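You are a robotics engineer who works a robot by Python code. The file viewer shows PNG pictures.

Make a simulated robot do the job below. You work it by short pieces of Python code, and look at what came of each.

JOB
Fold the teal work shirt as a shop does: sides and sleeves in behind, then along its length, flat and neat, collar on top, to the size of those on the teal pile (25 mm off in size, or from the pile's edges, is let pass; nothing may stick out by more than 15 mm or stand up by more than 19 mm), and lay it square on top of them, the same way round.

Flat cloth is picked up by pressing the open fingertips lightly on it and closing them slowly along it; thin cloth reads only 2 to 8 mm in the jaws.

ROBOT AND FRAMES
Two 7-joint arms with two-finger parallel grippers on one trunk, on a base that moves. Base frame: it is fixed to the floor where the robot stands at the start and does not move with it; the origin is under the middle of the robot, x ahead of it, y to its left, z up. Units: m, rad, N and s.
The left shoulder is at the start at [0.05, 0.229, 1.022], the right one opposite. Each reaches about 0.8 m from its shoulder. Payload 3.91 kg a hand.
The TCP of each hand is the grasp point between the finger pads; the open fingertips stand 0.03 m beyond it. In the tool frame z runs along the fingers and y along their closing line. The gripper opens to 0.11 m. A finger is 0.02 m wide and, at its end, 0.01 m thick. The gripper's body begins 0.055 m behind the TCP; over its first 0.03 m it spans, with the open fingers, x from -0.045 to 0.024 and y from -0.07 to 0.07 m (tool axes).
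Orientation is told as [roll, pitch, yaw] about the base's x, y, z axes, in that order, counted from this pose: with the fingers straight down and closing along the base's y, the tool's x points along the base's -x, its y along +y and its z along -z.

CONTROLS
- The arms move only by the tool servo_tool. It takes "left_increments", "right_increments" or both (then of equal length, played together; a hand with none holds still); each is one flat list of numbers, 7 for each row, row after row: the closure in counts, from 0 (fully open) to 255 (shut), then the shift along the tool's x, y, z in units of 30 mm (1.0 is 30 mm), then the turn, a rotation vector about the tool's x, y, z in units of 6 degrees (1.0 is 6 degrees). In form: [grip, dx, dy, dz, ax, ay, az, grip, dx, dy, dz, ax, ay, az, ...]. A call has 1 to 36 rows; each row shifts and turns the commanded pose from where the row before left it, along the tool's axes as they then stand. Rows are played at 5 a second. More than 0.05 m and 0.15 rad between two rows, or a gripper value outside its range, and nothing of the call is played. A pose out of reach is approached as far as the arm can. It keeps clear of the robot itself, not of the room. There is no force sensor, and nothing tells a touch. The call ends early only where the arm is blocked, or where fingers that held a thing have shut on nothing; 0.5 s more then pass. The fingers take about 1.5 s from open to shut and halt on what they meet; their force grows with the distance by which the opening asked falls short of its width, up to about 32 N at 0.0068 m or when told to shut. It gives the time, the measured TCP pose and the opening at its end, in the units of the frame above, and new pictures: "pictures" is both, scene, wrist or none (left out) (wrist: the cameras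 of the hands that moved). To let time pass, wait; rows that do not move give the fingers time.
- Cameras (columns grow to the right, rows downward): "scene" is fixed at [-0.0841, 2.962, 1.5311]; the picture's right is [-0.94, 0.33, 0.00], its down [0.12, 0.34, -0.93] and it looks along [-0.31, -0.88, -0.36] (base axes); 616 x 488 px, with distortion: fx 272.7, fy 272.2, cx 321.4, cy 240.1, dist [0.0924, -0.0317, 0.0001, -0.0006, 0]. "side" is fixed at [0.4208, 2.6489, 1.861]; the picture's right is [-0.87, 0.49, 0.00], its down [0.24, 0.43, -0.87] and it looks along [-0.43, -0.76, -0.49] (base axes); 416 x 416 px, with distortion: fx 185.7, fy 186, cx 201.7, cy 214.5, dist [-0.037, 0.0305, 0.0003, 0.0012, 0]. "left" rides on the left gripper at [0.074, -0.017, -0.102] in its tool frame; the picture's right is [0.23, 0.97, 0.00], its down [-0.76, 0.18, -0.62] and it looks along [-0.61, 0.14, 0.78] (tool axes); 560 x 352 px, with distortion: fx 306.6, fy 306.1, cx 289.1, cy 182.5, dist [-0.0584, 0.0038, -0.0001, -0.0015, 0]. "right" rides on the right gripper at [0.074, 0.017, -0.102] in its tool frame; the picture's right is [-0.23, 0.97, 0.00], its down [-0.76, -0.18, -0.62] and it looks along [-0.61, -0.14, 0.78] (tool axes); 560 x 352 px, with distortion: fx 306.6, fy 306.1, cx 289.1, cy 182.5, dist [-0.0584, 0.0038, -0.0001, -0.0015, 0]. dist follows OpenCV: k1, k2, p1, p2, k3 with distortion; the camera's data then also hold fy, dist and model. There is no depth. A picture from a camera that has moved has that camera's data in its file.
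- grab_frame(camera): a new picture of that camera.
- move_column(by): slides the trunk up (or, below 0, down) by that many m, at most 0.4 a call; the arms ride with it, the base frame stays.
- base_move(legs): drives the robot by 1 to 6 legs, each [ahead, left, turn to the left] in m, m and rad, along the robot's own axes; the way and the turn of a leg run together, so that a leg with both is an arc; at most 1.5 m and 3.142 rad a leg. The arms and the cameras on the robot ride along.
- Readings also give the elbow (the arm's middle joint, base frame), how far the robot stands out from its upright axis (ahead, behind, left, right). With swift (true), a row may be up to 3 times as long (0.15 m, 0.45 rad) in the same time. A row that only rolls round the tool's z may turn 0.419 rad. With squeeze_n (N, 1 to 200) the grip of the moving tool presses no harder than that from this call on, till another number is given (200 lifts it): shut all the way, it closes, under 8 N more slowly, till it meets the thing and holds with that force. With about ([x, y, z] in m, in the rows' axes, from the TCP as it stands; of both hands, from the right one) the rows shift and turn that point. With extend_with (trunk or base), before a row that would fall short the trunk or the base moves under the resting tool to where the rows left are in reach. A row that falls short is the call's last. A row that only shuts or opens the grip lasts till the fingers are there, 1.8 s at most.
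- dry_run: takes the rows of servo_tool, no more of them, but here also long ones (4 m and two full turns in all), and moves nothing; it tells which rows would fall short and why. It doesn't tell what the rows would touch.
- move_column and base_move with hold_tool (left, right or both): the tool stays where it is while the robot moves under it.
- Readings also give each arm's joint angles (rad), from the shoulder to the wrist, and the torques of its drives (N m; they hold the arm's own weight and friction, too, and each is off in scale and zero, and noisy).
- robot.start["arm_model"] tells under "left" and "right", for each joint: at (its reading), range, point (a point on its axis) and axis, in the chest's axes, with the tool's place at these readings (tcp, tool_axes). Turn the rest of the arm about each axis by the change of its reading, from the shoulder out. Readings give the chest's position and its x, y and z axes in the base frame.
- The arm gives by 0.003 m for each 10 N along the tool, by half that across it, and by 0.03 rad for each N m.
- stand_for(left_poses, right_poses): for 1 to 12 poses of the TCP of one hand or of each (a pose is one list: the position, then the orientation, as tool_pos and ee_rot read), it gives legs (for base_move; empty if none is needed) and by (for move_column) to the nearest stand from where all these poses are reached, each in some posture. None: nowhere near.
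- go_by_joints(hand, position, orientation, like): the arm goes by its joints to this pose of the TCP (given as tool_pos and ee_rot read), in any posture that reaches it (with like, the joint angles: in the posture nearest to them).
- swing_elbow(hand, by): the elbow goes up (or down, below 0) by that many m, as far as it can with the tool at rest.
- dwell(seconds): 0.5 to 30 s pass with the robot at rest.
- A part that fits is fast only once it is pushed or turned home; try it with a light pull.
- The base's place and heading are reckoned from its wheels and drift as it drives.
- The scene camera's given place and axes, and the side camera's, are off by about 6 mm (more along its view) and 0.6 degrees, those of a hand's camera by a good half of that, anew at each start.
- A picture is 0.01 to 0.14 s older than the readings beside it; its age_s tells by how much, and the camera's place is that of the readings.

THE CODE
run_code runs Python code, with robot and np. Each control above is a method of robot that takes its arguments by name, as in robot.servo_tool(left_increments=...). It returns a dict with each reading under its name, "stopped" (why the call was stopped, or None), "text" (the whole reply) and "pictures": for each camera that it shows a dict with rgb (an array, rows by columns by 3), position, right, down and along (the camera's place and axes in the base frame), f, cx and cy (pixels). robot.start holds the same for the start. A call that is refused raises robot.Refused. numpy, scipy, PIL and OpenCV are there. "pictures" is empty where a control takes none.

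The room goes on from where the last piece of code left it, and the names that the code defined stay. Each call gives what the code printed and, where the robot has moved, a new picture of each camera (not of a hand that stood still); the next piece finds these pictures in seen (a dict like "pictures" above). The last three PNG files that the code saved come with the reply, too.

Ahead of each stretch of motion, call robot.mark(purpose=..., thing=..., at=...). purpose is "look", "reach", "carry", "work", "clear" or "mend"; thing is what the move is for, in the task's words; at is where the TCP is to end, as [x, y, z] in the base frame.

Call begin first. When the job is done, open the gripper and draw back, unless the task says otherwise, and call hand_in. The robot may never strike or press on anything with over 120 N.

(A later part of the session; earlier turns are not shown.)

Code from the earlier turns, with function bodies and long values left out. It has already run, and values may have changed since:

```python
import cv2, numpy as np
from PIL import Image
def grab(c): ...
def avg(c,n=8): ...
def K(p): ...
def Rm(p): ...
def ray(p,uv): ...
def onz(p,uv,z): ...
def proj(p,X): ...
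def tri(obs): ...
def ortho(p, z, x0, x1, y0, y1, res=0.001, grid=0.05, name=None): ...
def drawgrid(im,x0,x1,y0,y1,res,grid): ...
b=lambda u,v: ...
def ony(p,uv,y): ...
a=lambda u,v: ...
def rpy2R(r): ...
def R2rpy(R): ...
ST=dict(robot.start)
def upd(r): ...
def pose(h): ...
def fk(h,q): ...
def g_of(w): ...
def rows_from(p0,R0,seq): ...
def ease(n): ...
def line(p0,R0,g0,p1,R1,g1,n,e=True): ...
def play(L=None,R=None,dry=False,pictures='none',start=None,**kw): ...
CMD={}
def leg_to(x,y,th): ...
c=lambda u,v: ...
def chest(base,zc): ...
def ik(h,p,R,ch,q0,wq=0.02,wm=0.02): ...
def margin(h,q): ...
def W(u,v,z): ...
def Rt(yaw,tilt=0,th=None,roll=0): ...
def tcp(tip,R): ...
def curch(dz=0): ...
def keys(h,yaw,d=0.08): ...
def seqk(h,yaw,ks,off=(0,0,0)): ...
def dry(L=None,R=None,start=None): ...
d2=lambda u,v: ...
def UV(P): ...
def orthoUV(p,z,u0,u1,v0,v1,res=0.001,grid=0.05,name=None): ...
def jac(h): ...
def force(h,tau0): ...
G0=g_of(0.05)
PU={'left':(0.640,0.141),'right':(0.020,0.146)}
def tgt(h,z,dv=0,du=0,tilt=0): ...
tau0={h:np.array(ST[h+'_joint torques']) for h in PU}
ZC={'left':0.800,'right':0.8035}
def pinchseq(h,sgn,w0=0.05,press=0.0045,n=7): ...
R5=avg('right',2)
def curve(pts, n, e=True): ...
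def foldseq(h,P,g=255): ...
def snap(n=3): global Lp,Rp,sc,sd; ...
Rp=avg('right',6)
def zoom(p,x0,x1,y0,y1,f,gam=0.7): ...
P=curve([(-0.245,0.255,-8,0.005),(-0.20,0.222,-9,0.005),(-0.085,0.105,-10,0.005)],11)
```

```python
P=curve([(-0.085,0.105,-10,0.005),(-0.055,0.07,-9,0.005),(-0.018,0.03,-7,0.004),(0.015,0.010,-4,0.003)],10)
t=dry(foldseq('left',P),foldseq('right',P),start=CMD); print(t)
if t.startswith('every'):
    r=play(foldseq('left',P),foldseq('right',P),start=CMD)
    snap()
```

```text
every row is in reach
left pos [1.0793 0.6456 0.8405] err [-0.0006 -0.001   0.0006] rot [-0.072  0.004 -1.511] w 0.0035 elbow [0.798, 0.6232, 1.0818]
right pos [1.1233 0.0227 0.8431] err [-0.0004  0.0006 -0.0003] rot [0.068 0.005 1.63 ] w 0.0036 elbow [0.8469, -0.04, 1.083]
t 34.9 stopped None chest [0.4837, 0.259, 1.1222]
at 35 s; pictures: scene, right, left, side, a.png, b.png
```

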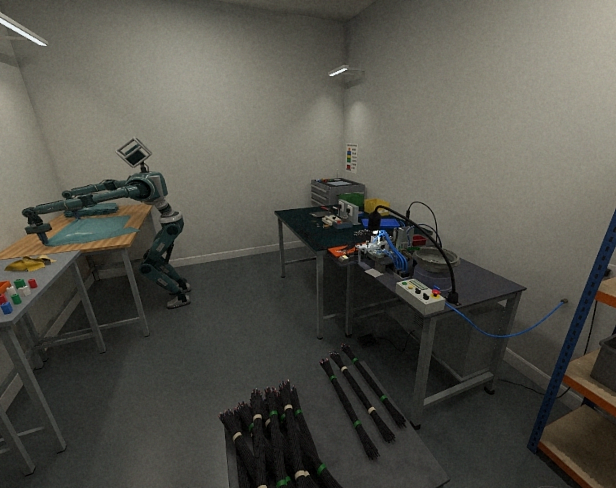

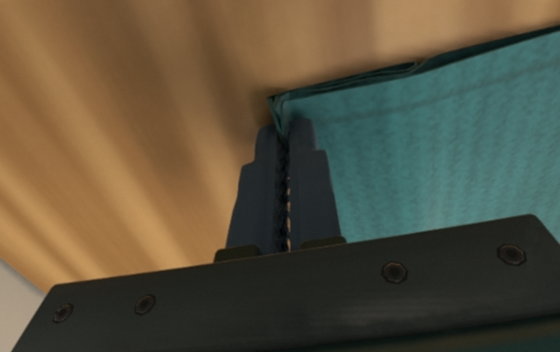

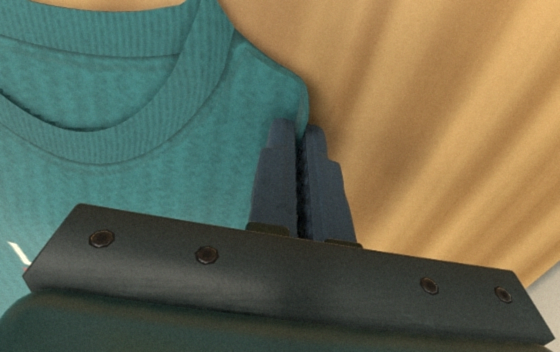

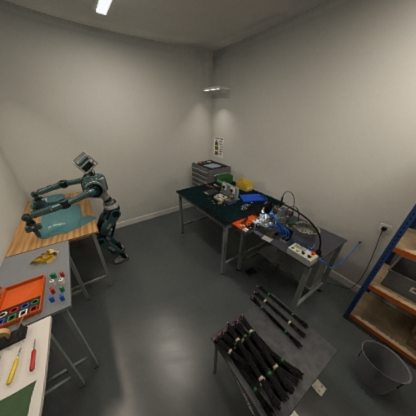

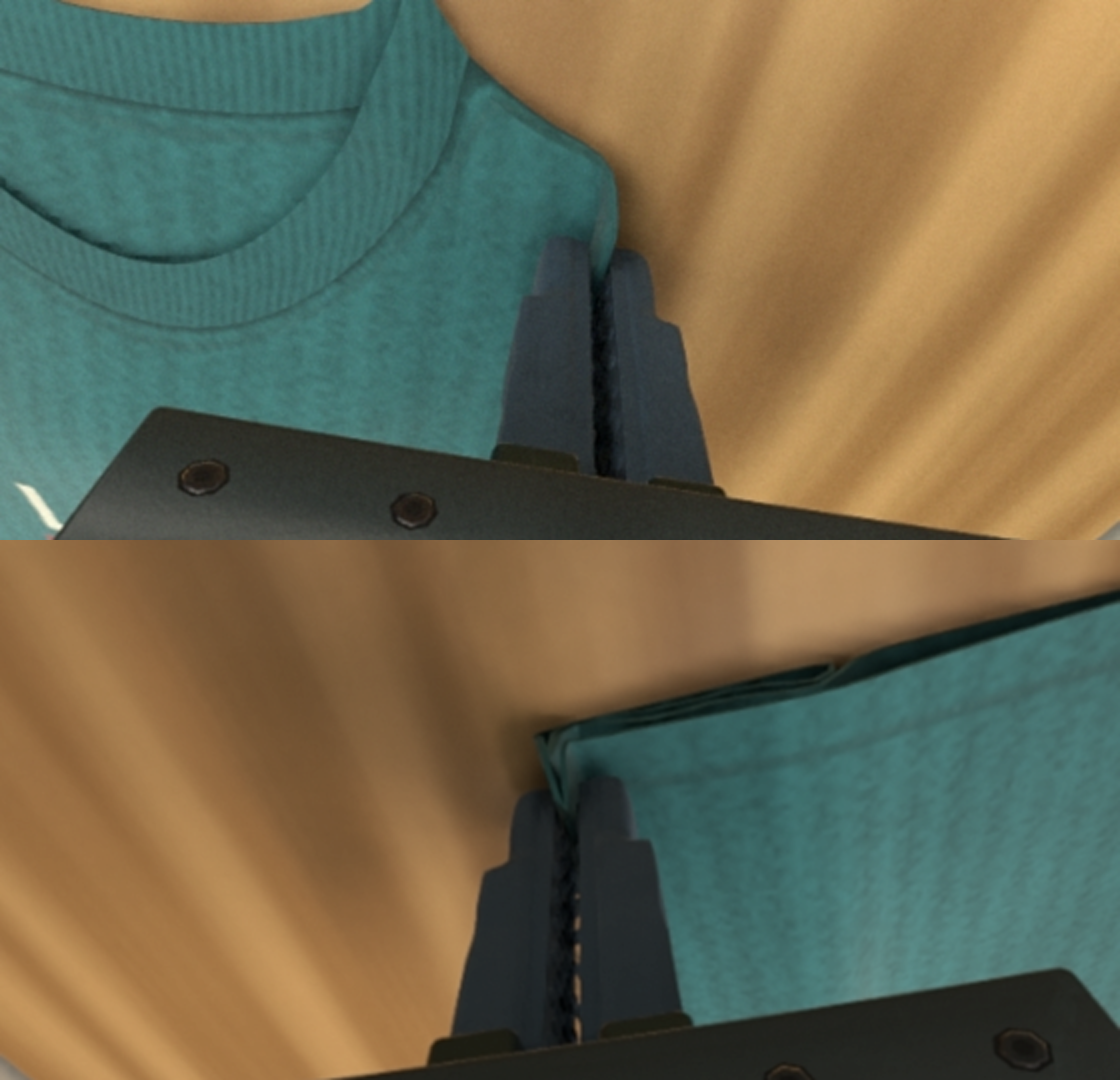

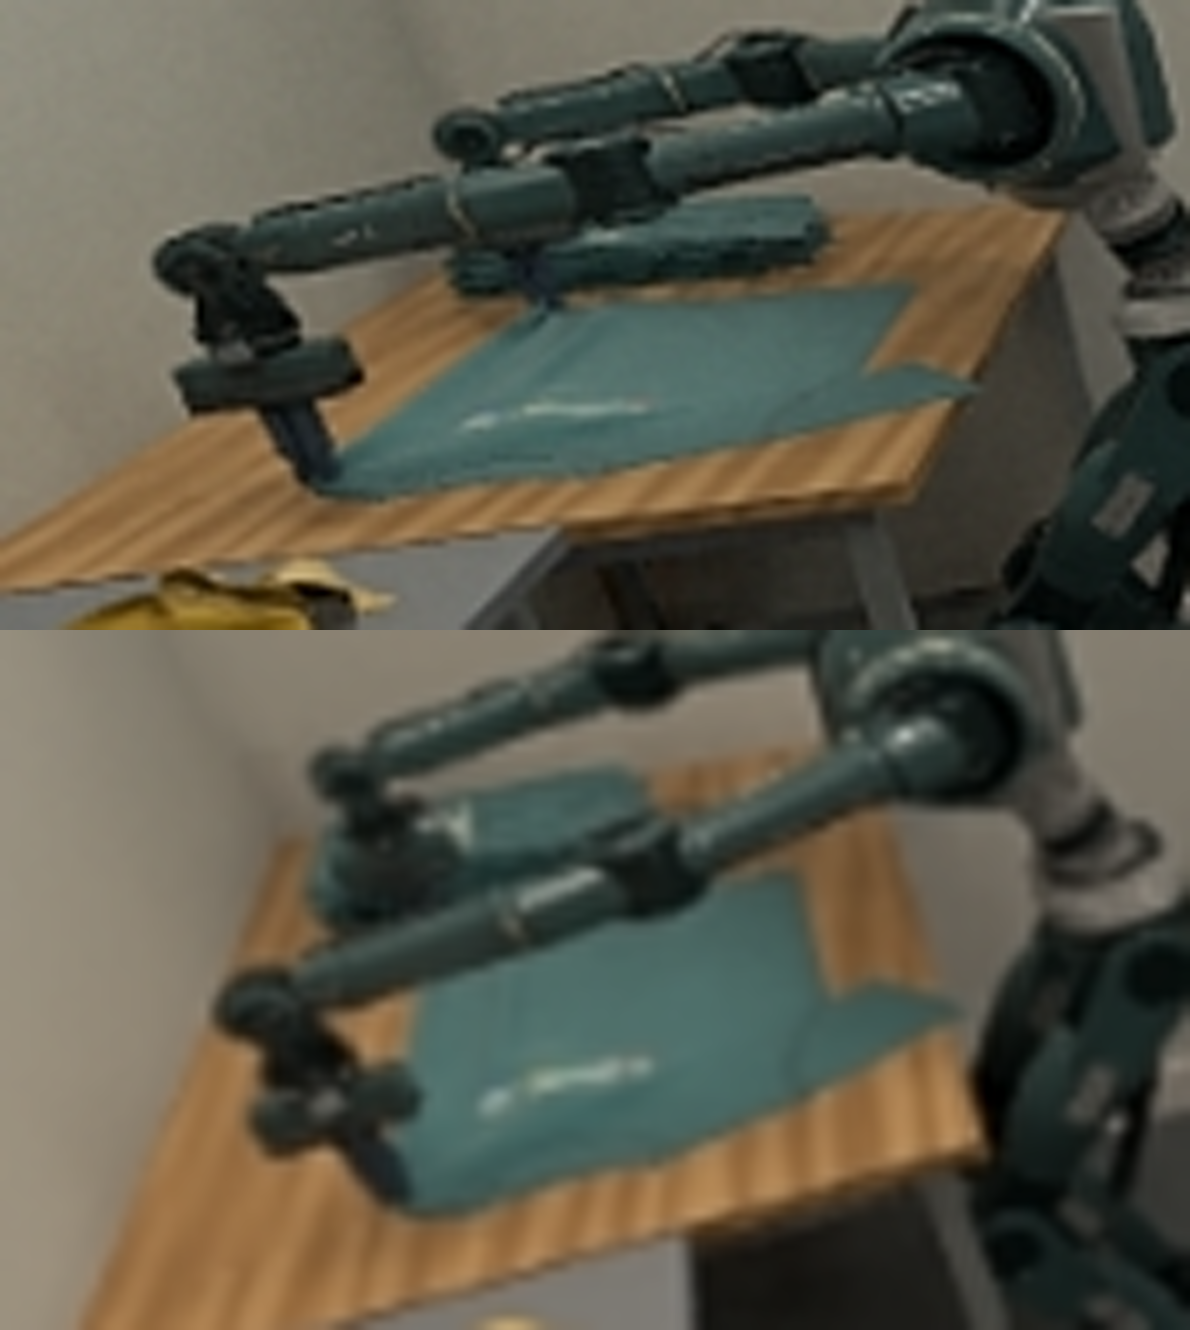

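```python
def relseq(h,steps):
    sg=1 if h=='left' else -1
    return [(*tgt(h,ZC[h]+hh,dv=dv,du=sg*sp,tilt=t),g_of(w)) for dv,hh,t,sp,w in steps]
st=[(0.017,0.010,-3,0.001,0.014),(0.022,0.010,-2,0,0.026),(0.029,0.011,-1,0,0.038),(0.036,0.014,1,0,0.05),(0.044,0.022,3,0,0.05),(0.048,0.04,4,0,0.05),(0.042,0.07,4,0,0.05)]
st+=[(a,b,c_,0,d_) for a,b,c_,d_ in curve([(0.042,0.07,4,0.05),(0.0,0.15,2,0.08),(-0.10,0.22,0,0.11)],6)]
Ls,Rs=relseq('left',st),relseq('right',st)
t=dry(Ls,Rs,start=CMD); print(t)
if t.startswith('every'):
    robot.mark(purpose="clear",thing="teal work shirt, far fold",at=[float(x) for x in Ls[-1][0]])
    r=play(Ls,Rs,start=CMD)
    snap()
    A=orthoUV(Lp,0.803,-0.08,0.78,-0.42,0.28,res=0.0012,grid=0.05);B=orthoUV(Rp,0.803,-0.08,0.78,-0.42,0.28,res=0.0012,grid=0.05)
    Image.fromarray(np.hstack([A,B])).save('c.png')
```

```text
every row is in reach
left pos [0.9639 0.6355 1.0509] err [ 0.0006 -0.0008  0.0009] rot [ 0.     0.004 -1.51 ] w 0.11 elbow [0.6899, 0.7439, 1.1818]
right pos [1.0067 0.0179 1.0538] err [0.     0.0001 0.0003] rot [-0.004  0.003  1.627] w 0.1096 elbow [0.776, -0.1669, 1.1861]
t 38.1 stopped None chest [0.4843, 0.2592, 1.1223]
at 38 s; pictures: scene, right, left, side, a.png, b.png, c.png
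```

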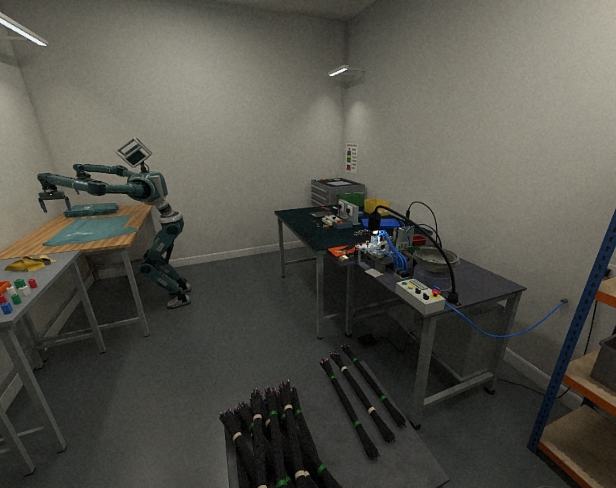

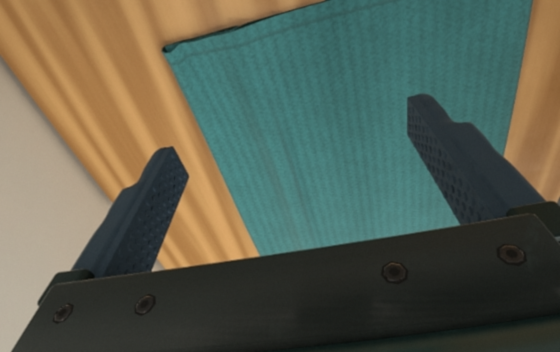

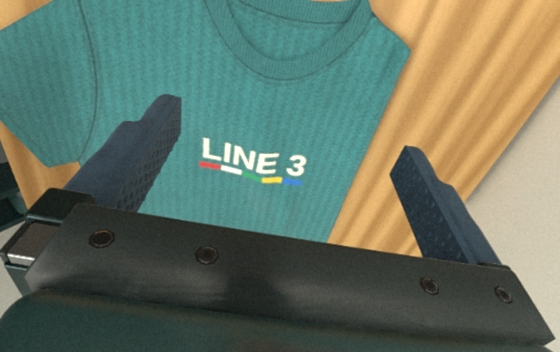

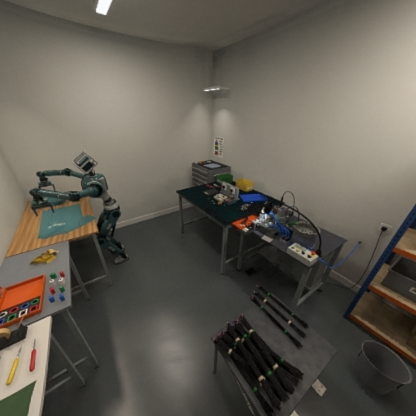

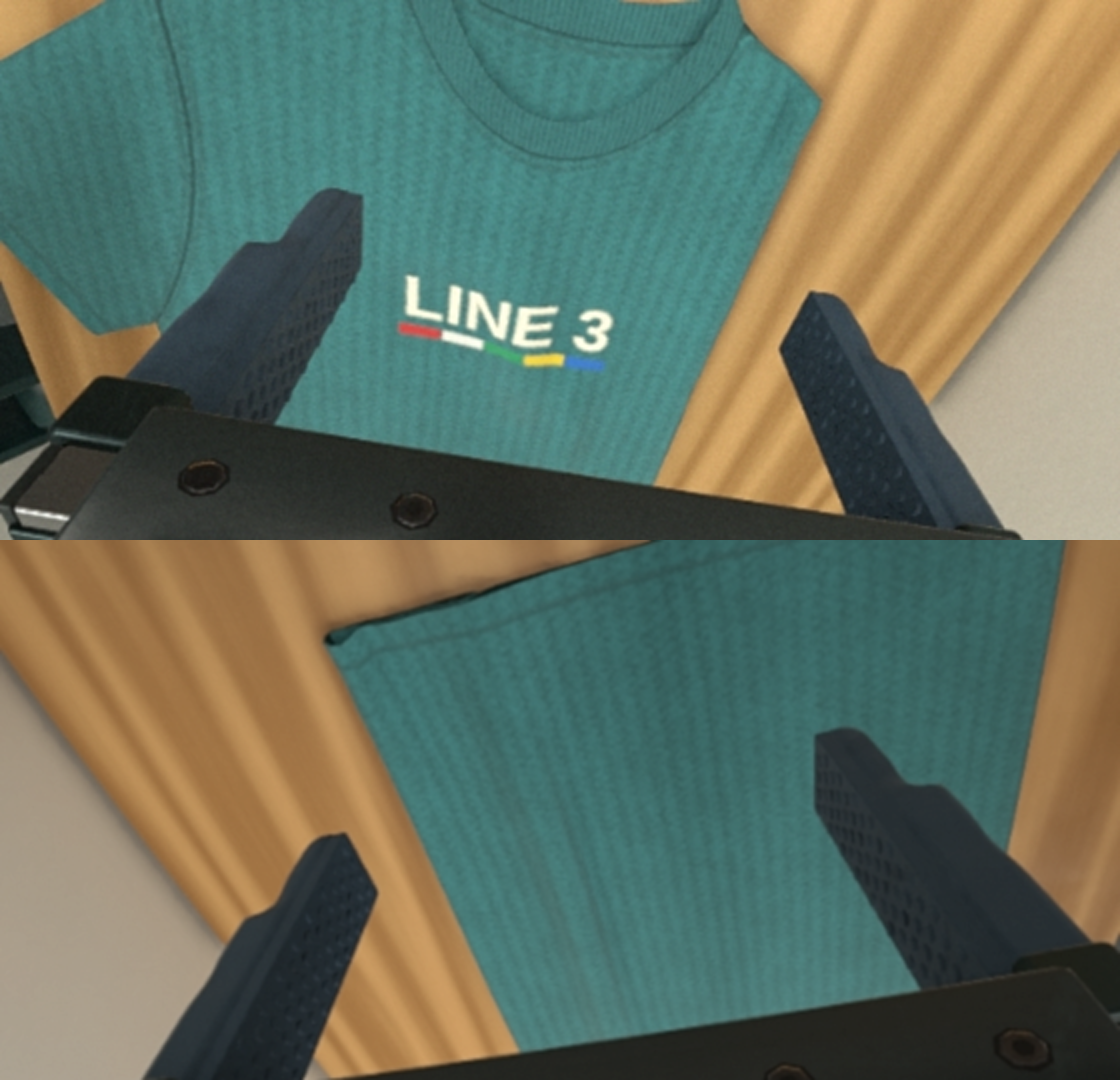

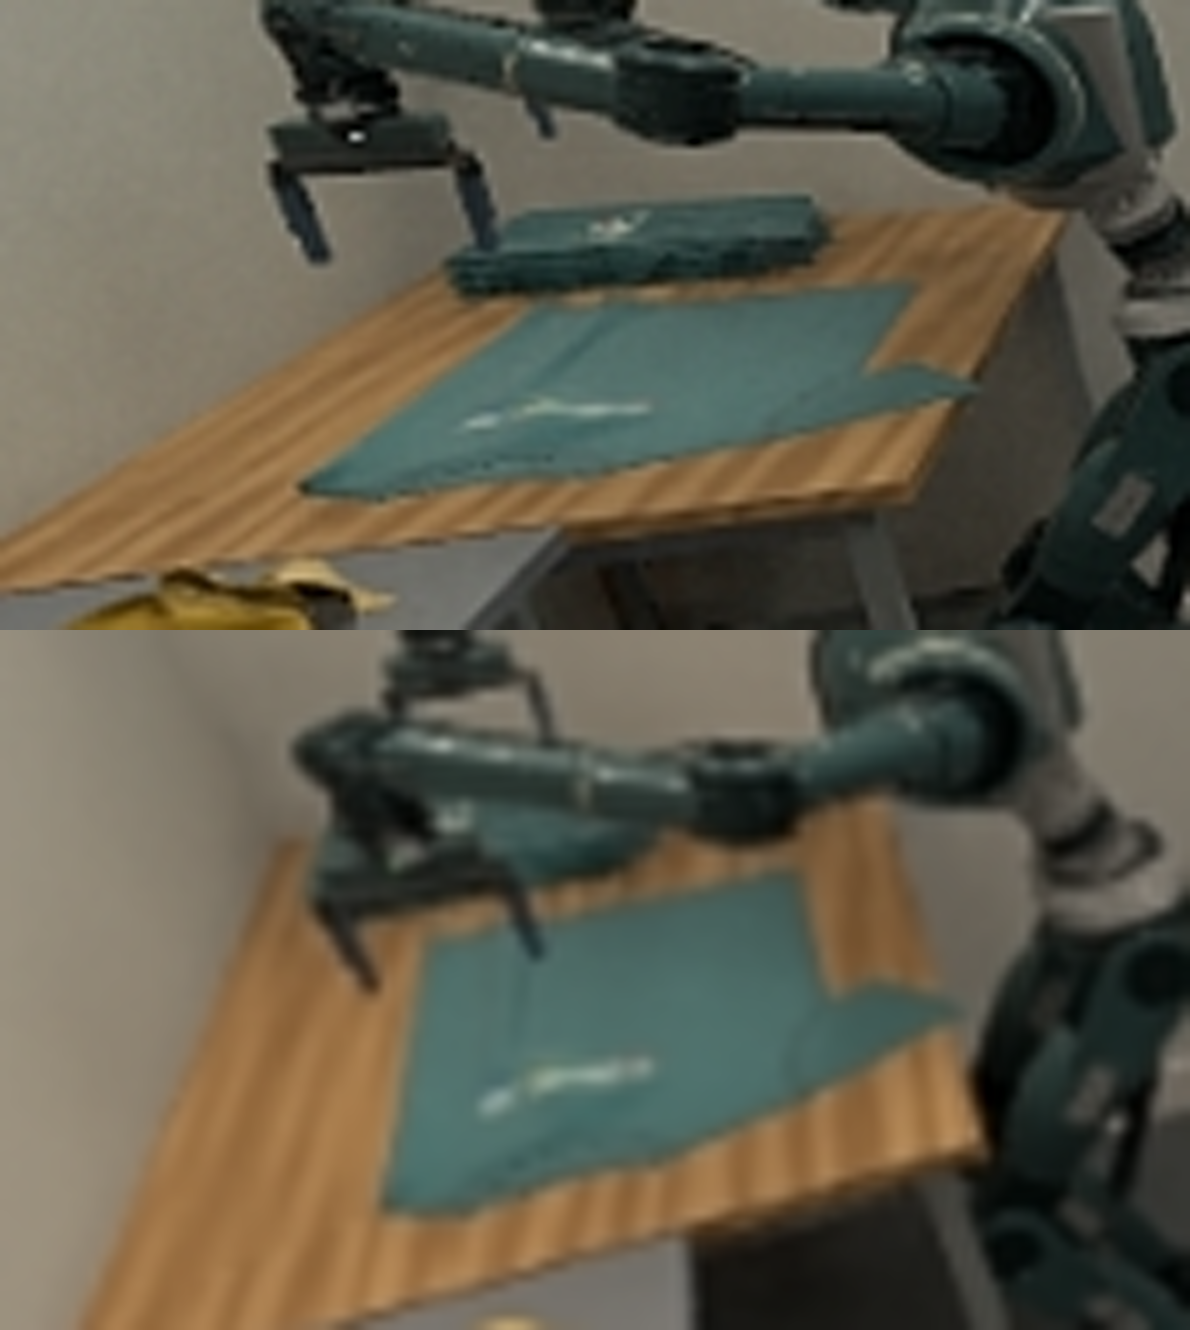

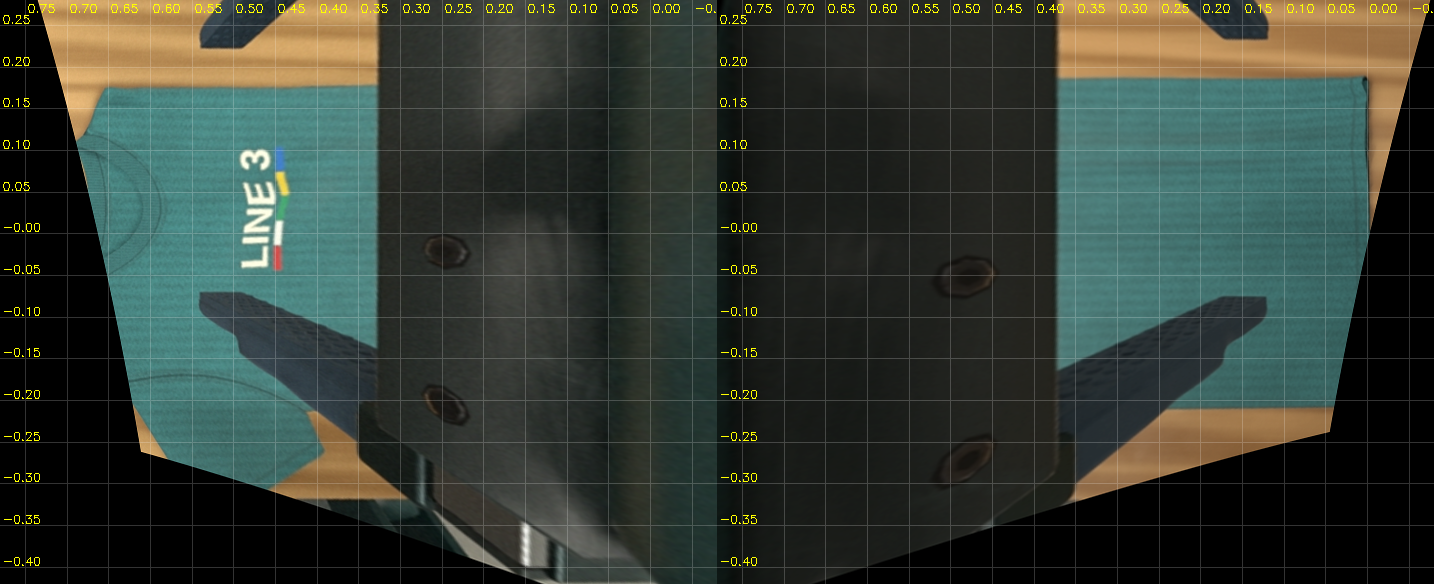

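```python
F1=(Lp,Rp)
PU={'left':(0.641,-0.097),'right':(0.020,-0.091)}
start={h:CMD[h] for h in PU}
seq={h:line(*CMD[h],0,*tgt(h,ZC[h]+0.04),G0,8) for h in PU}
# test the whole near fold for reach
kk=[(0,0,0,0),(0.0225,0,0,0),(0.12,0.14,5,0.004),(0.24,0.255,10,0.005),(0.10,0.10,20,0.005),(0.0,0.012,27,0.003),(-0.025,0.03,20,0),(-0.025,0.08,10,0)]
print(dry([seq['left'][-1]]+foldseq('left',kk),[seq['right'][-1]]+foldseq('right',kk),start=CMD))
robot.mark(purpose="reach",thing="teal work shirt, near fold line",at=[float(x) for x in tgt('left',0.80)[0]])
r=play(seq['left'],seq['right'],start=CMD)
snap()
A=orthoUV(Lp,0.80,0.5,0.75,-0.25,0.1,res=0.0005,grid=0.02);B=orthoUV(Rp,0.803,-0.08,0.17,-0.25,0.1,res=0.0005,grid=0.02)
Image.fromarray(np.hstack([A,B])).save('b.png')
```

```text
every row is in reach
left pos [0.8247 0.6284 0.8707] err [-0.0008 -0.0004  0.0007] rot [ 0.002  0.    -1.511] w 0.0503 elbow [0.5811, 0.7951, 1.118]
right pos [0.8706 0.0099 0.8732] err [ 0.0007  0.0006 -0.0003] rot [-0.004  0.005  1.628] w 0.0504 elbow [0.7051, -0.2339, 1.118]
t 40.0 stopped None chest [0.4842, 0.2592, 1.1211]
at 40 s; pictures: scene, right, left, side, a.png, b.png
```

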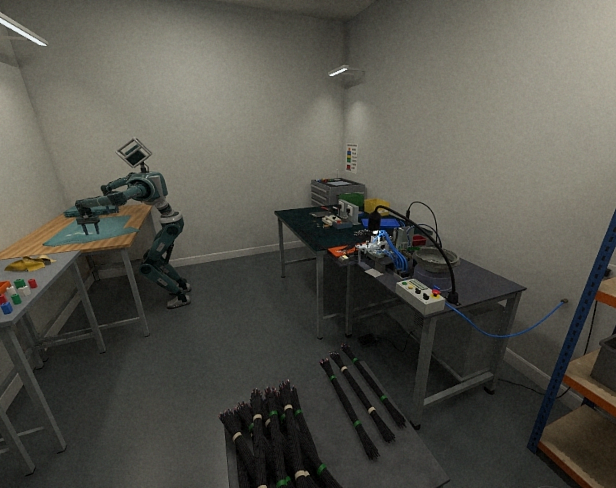

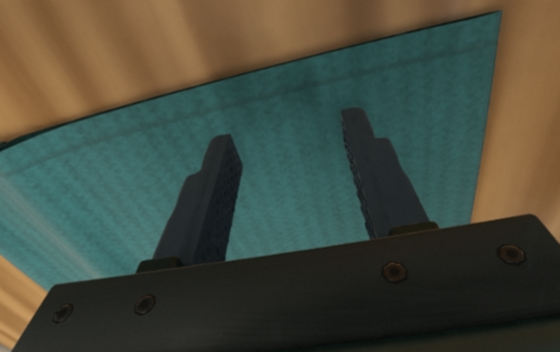

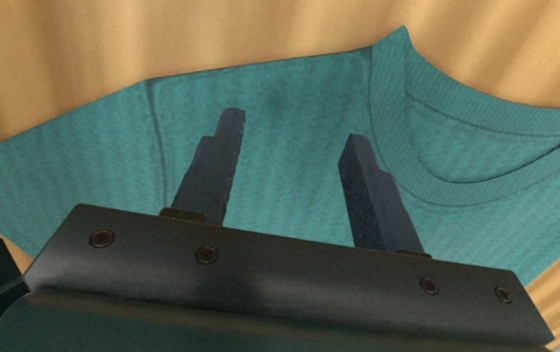

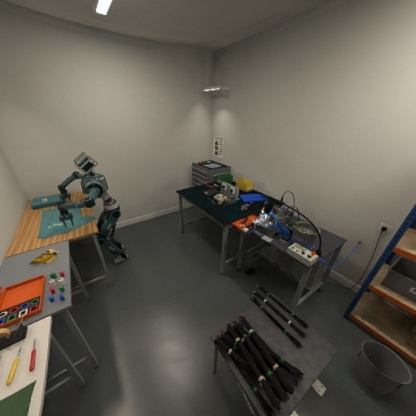

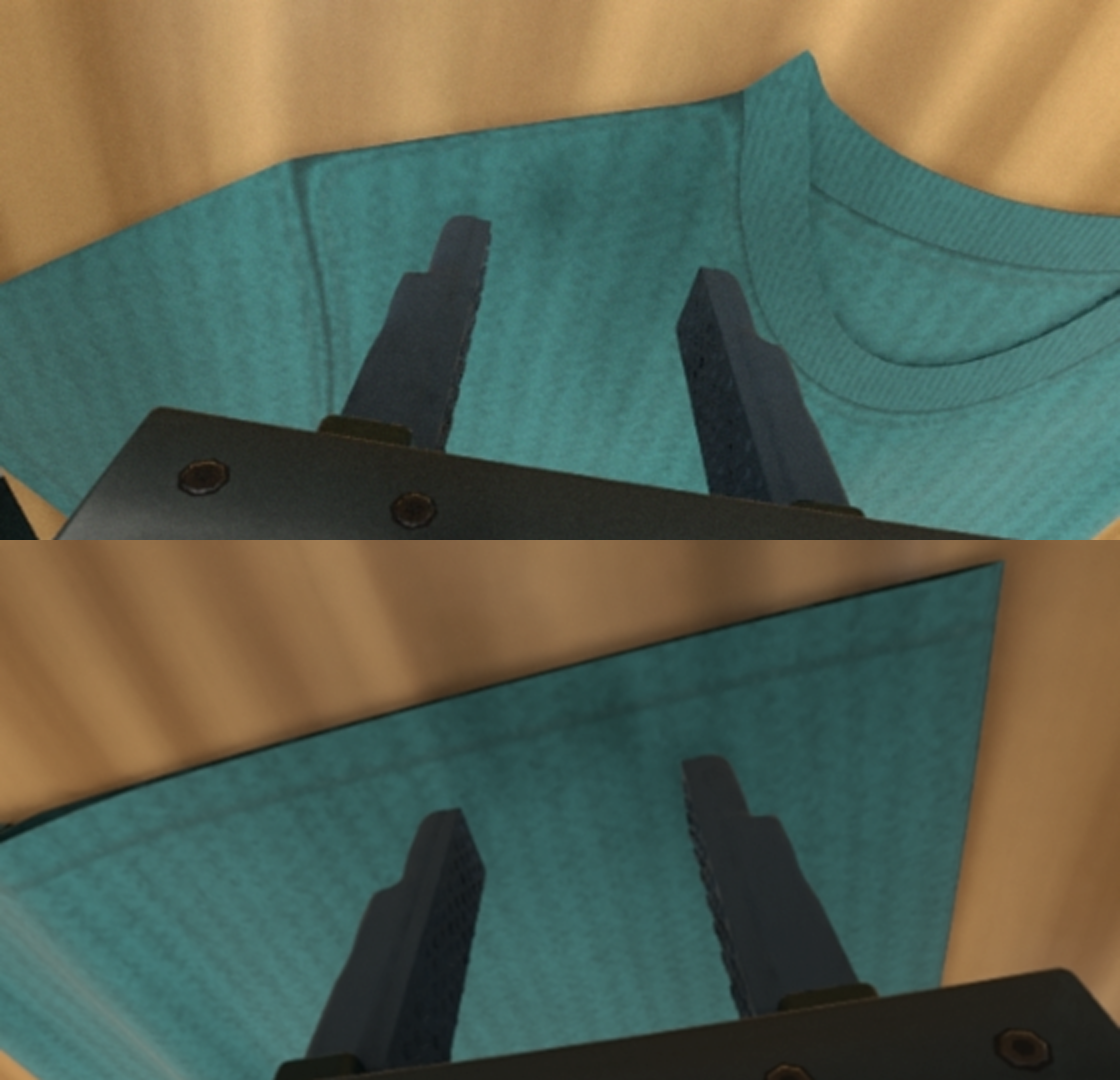

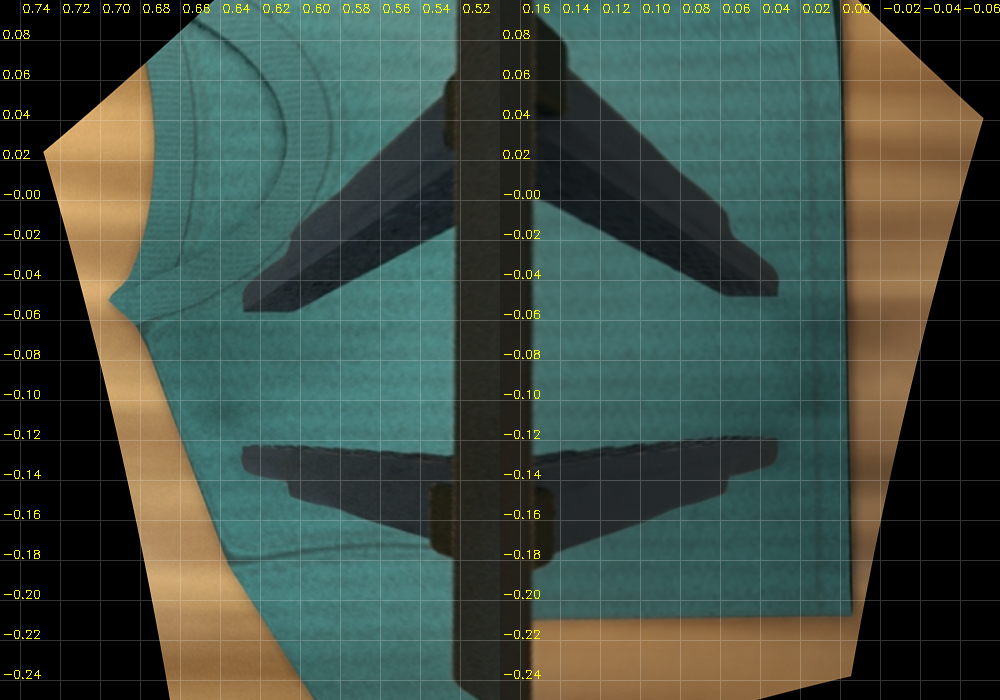

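```python
PU={'left':(0.641,-0.100),'right':(0.017,-0.091)}
tau0={h:np.array(ST[h+'_joint torques']) for h in PU}
seq={h:line(*CMD[h],G0,*tgt(h,ZC[h]-0.004),G0,5) for h in PU}
r=play(seq['left'],seq['right'],start=CMD)
for h in PU: print(h,force(h,tau0[h]))
```

```text
left pos [0.8224 0.6285 0.8307] err [-0.0001 -0.0001  0.0047] rot [ 0.004 -0.002 -1.513] w 0.0503 elbow [0.5889, 0.7939, 1.112]
right pos [0.8704 0.0072 0.8329] err [0.0003 0.0009 0.0034] rot [-0.002  0.     1.63 ] w 0.0504 elbow [0.7099, -0.231, 1.1099]
t 41.5 stopped None chest [0.4832, 0.259, 1.1215]
left [1.0294 0.4177 6.2988]
right [-0.3974  1.2527  9.4589]
at 41 s; pictures: scene, right, left, side
```

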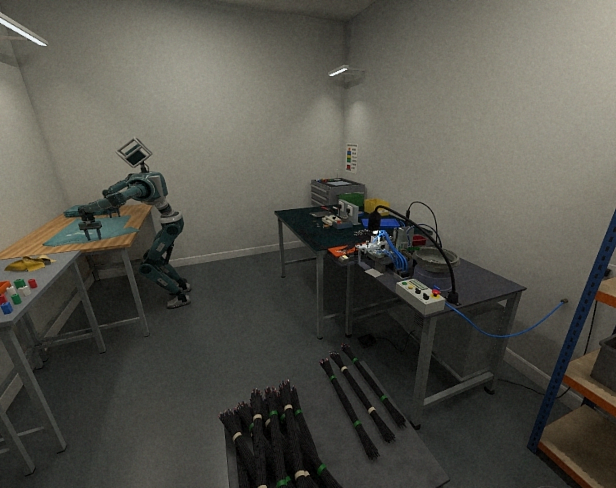

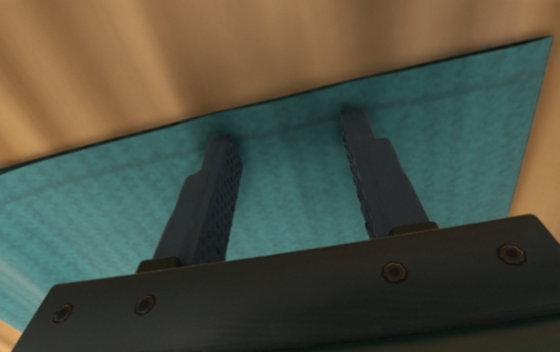

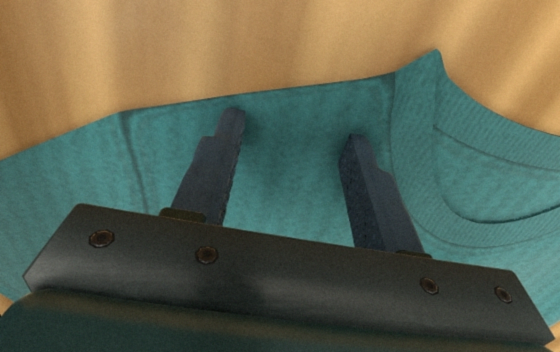

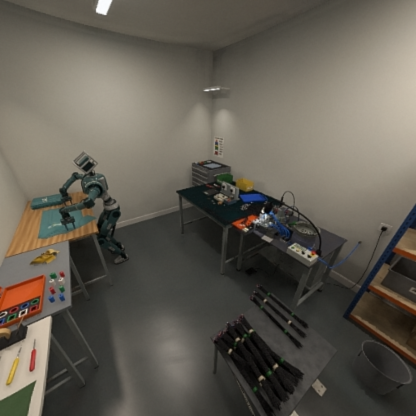

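```python
robot.mark(purpose="work",thing="teal work shirt, fold the near side in behind",at=[float(x) for x in tgt('left',0.81,dv=0.01)[0]])
r=play(pinchseq('left',1,press=0.004),pinchseq('right',1,press=0.004),start=CMD)
R6=avg('right',2)
if min(ST['left_grip_width'],ST['right_grip_width'])>0.002:
    P=curve([(0.0225,-0.004,0,0),(0.027,0.02,0,0.001),(0.10,0.105,4,0.003),(0.155,0.16,7,0.005)],10)
    r=play(foldseq('left',P),foldseq('right',P),start=CMD)
snap()
```

```text
left pos [0.844  0.6291 0.8306] err [-0.0009 -0.0009  0.0046] rot [-0.004 -0.002 -1.517] w 0.004 elbow [0.6081, 0.789, 1.1111]
right pos [0.8923 0.0079 0.833 ] err [-0.0003  0.0002  0.0035] rot [0.002 0.    1.632] w 0.0037 elbow [0.7218, -0.2229, 1.1089]
t 43.5 stopped None chest [0.4828, 0.2588, 1.1212]
left pos [0.974  0.642  0.9905] err [ 0.0008 -0.0009  0.0007] rot [ 0.117  0.002 -1.515] w 0.004 elbow [0.675, 0.7568, 1.161]
right pos [1.022  0.0108 0.9933] err [0.0005 0.0001 0.    ] rot [-0.122  0.     1.634] w 0.0037 elbow [0.768, -0.1821, 1.163]
t 46.1 stopped None chest [0.4842, 0.259, 1.1214]
at 47 s; pictures: scene, right, left, side, a.png, b.png
```

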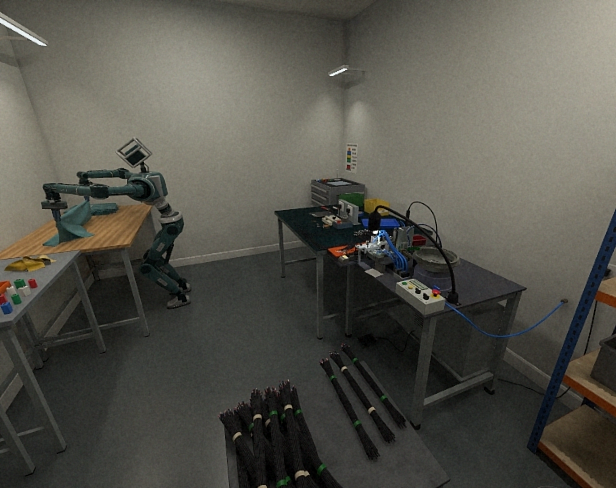

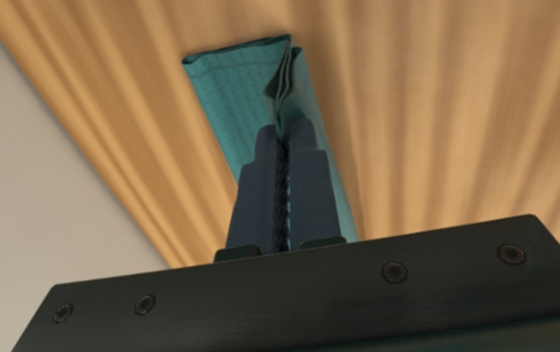

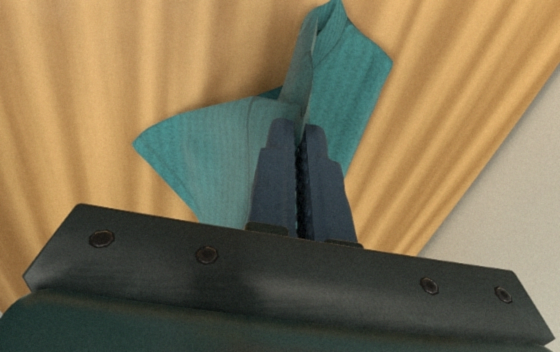

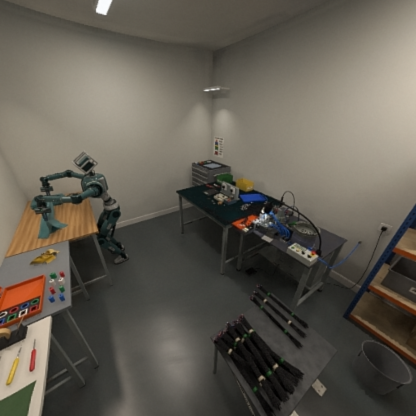

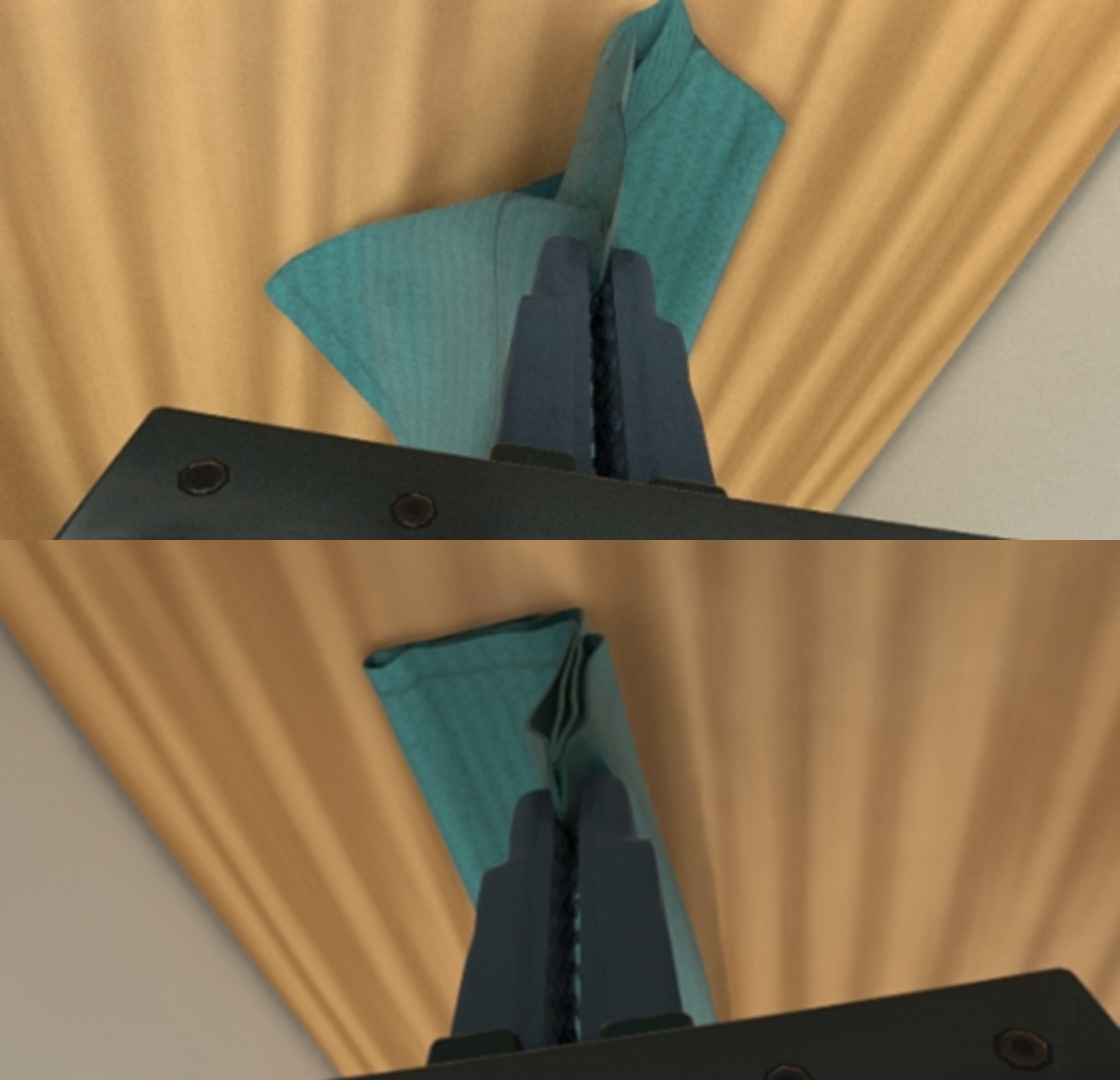

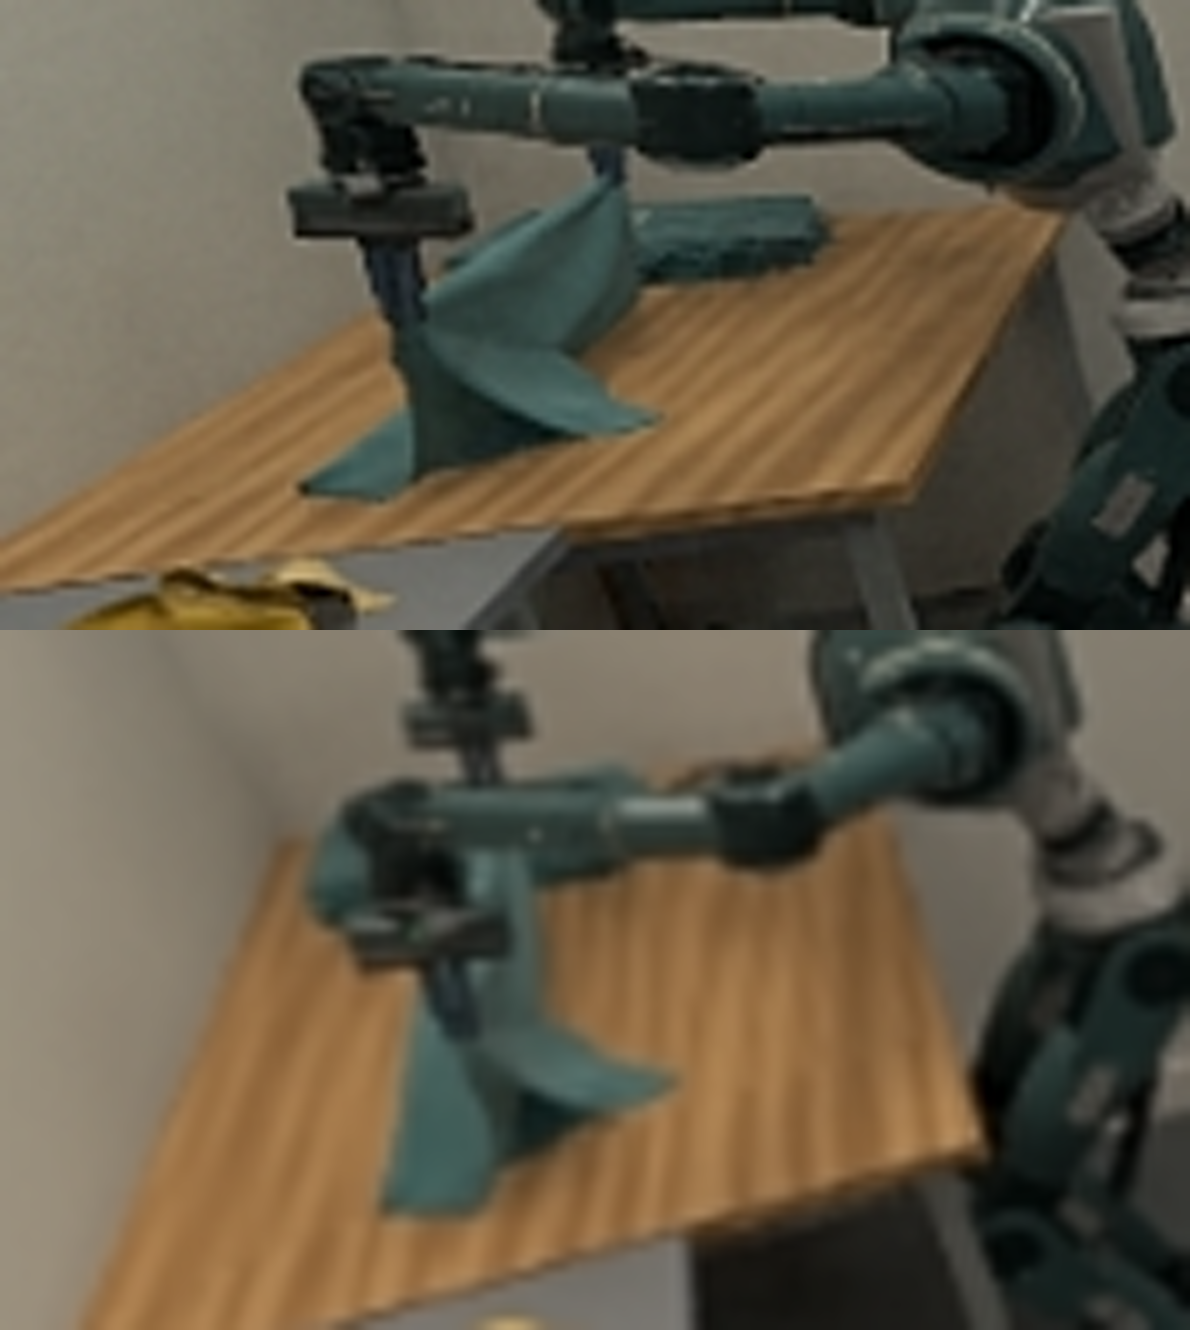

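```python
PL=curve([(0.155,0.16,7,0.005),(0.245,0.26,12,0.007)],8)
PR=curve([(0.155,0.16,7,0.005),(0.225,0.235,12,0.007)],8)
r=play(foldseq('left',PL),foldseq('right',PR),start=CMD)
snap()
```

```text
left pos [1.0604 0.649  1.0892] err [ 0.0001 -0.0014 -0.0001] rot [ 0.202  0.002 -1.513] w 0.004 elbow [0.737, 0.7, 1.1968]
right pos [1.0899 0.0131 1.067 ] err [ 0.001   0.0002 -0.0008] rot [-0.209 -0.002  1.635] w 0.0037 elbow [0.7969, -0.139, 1.189]
t 49.0 stopped None chest [0.4842, 0.259, 1.1214]
at 51 s; pictures: scene, right, left, side, a.png, b.png
```

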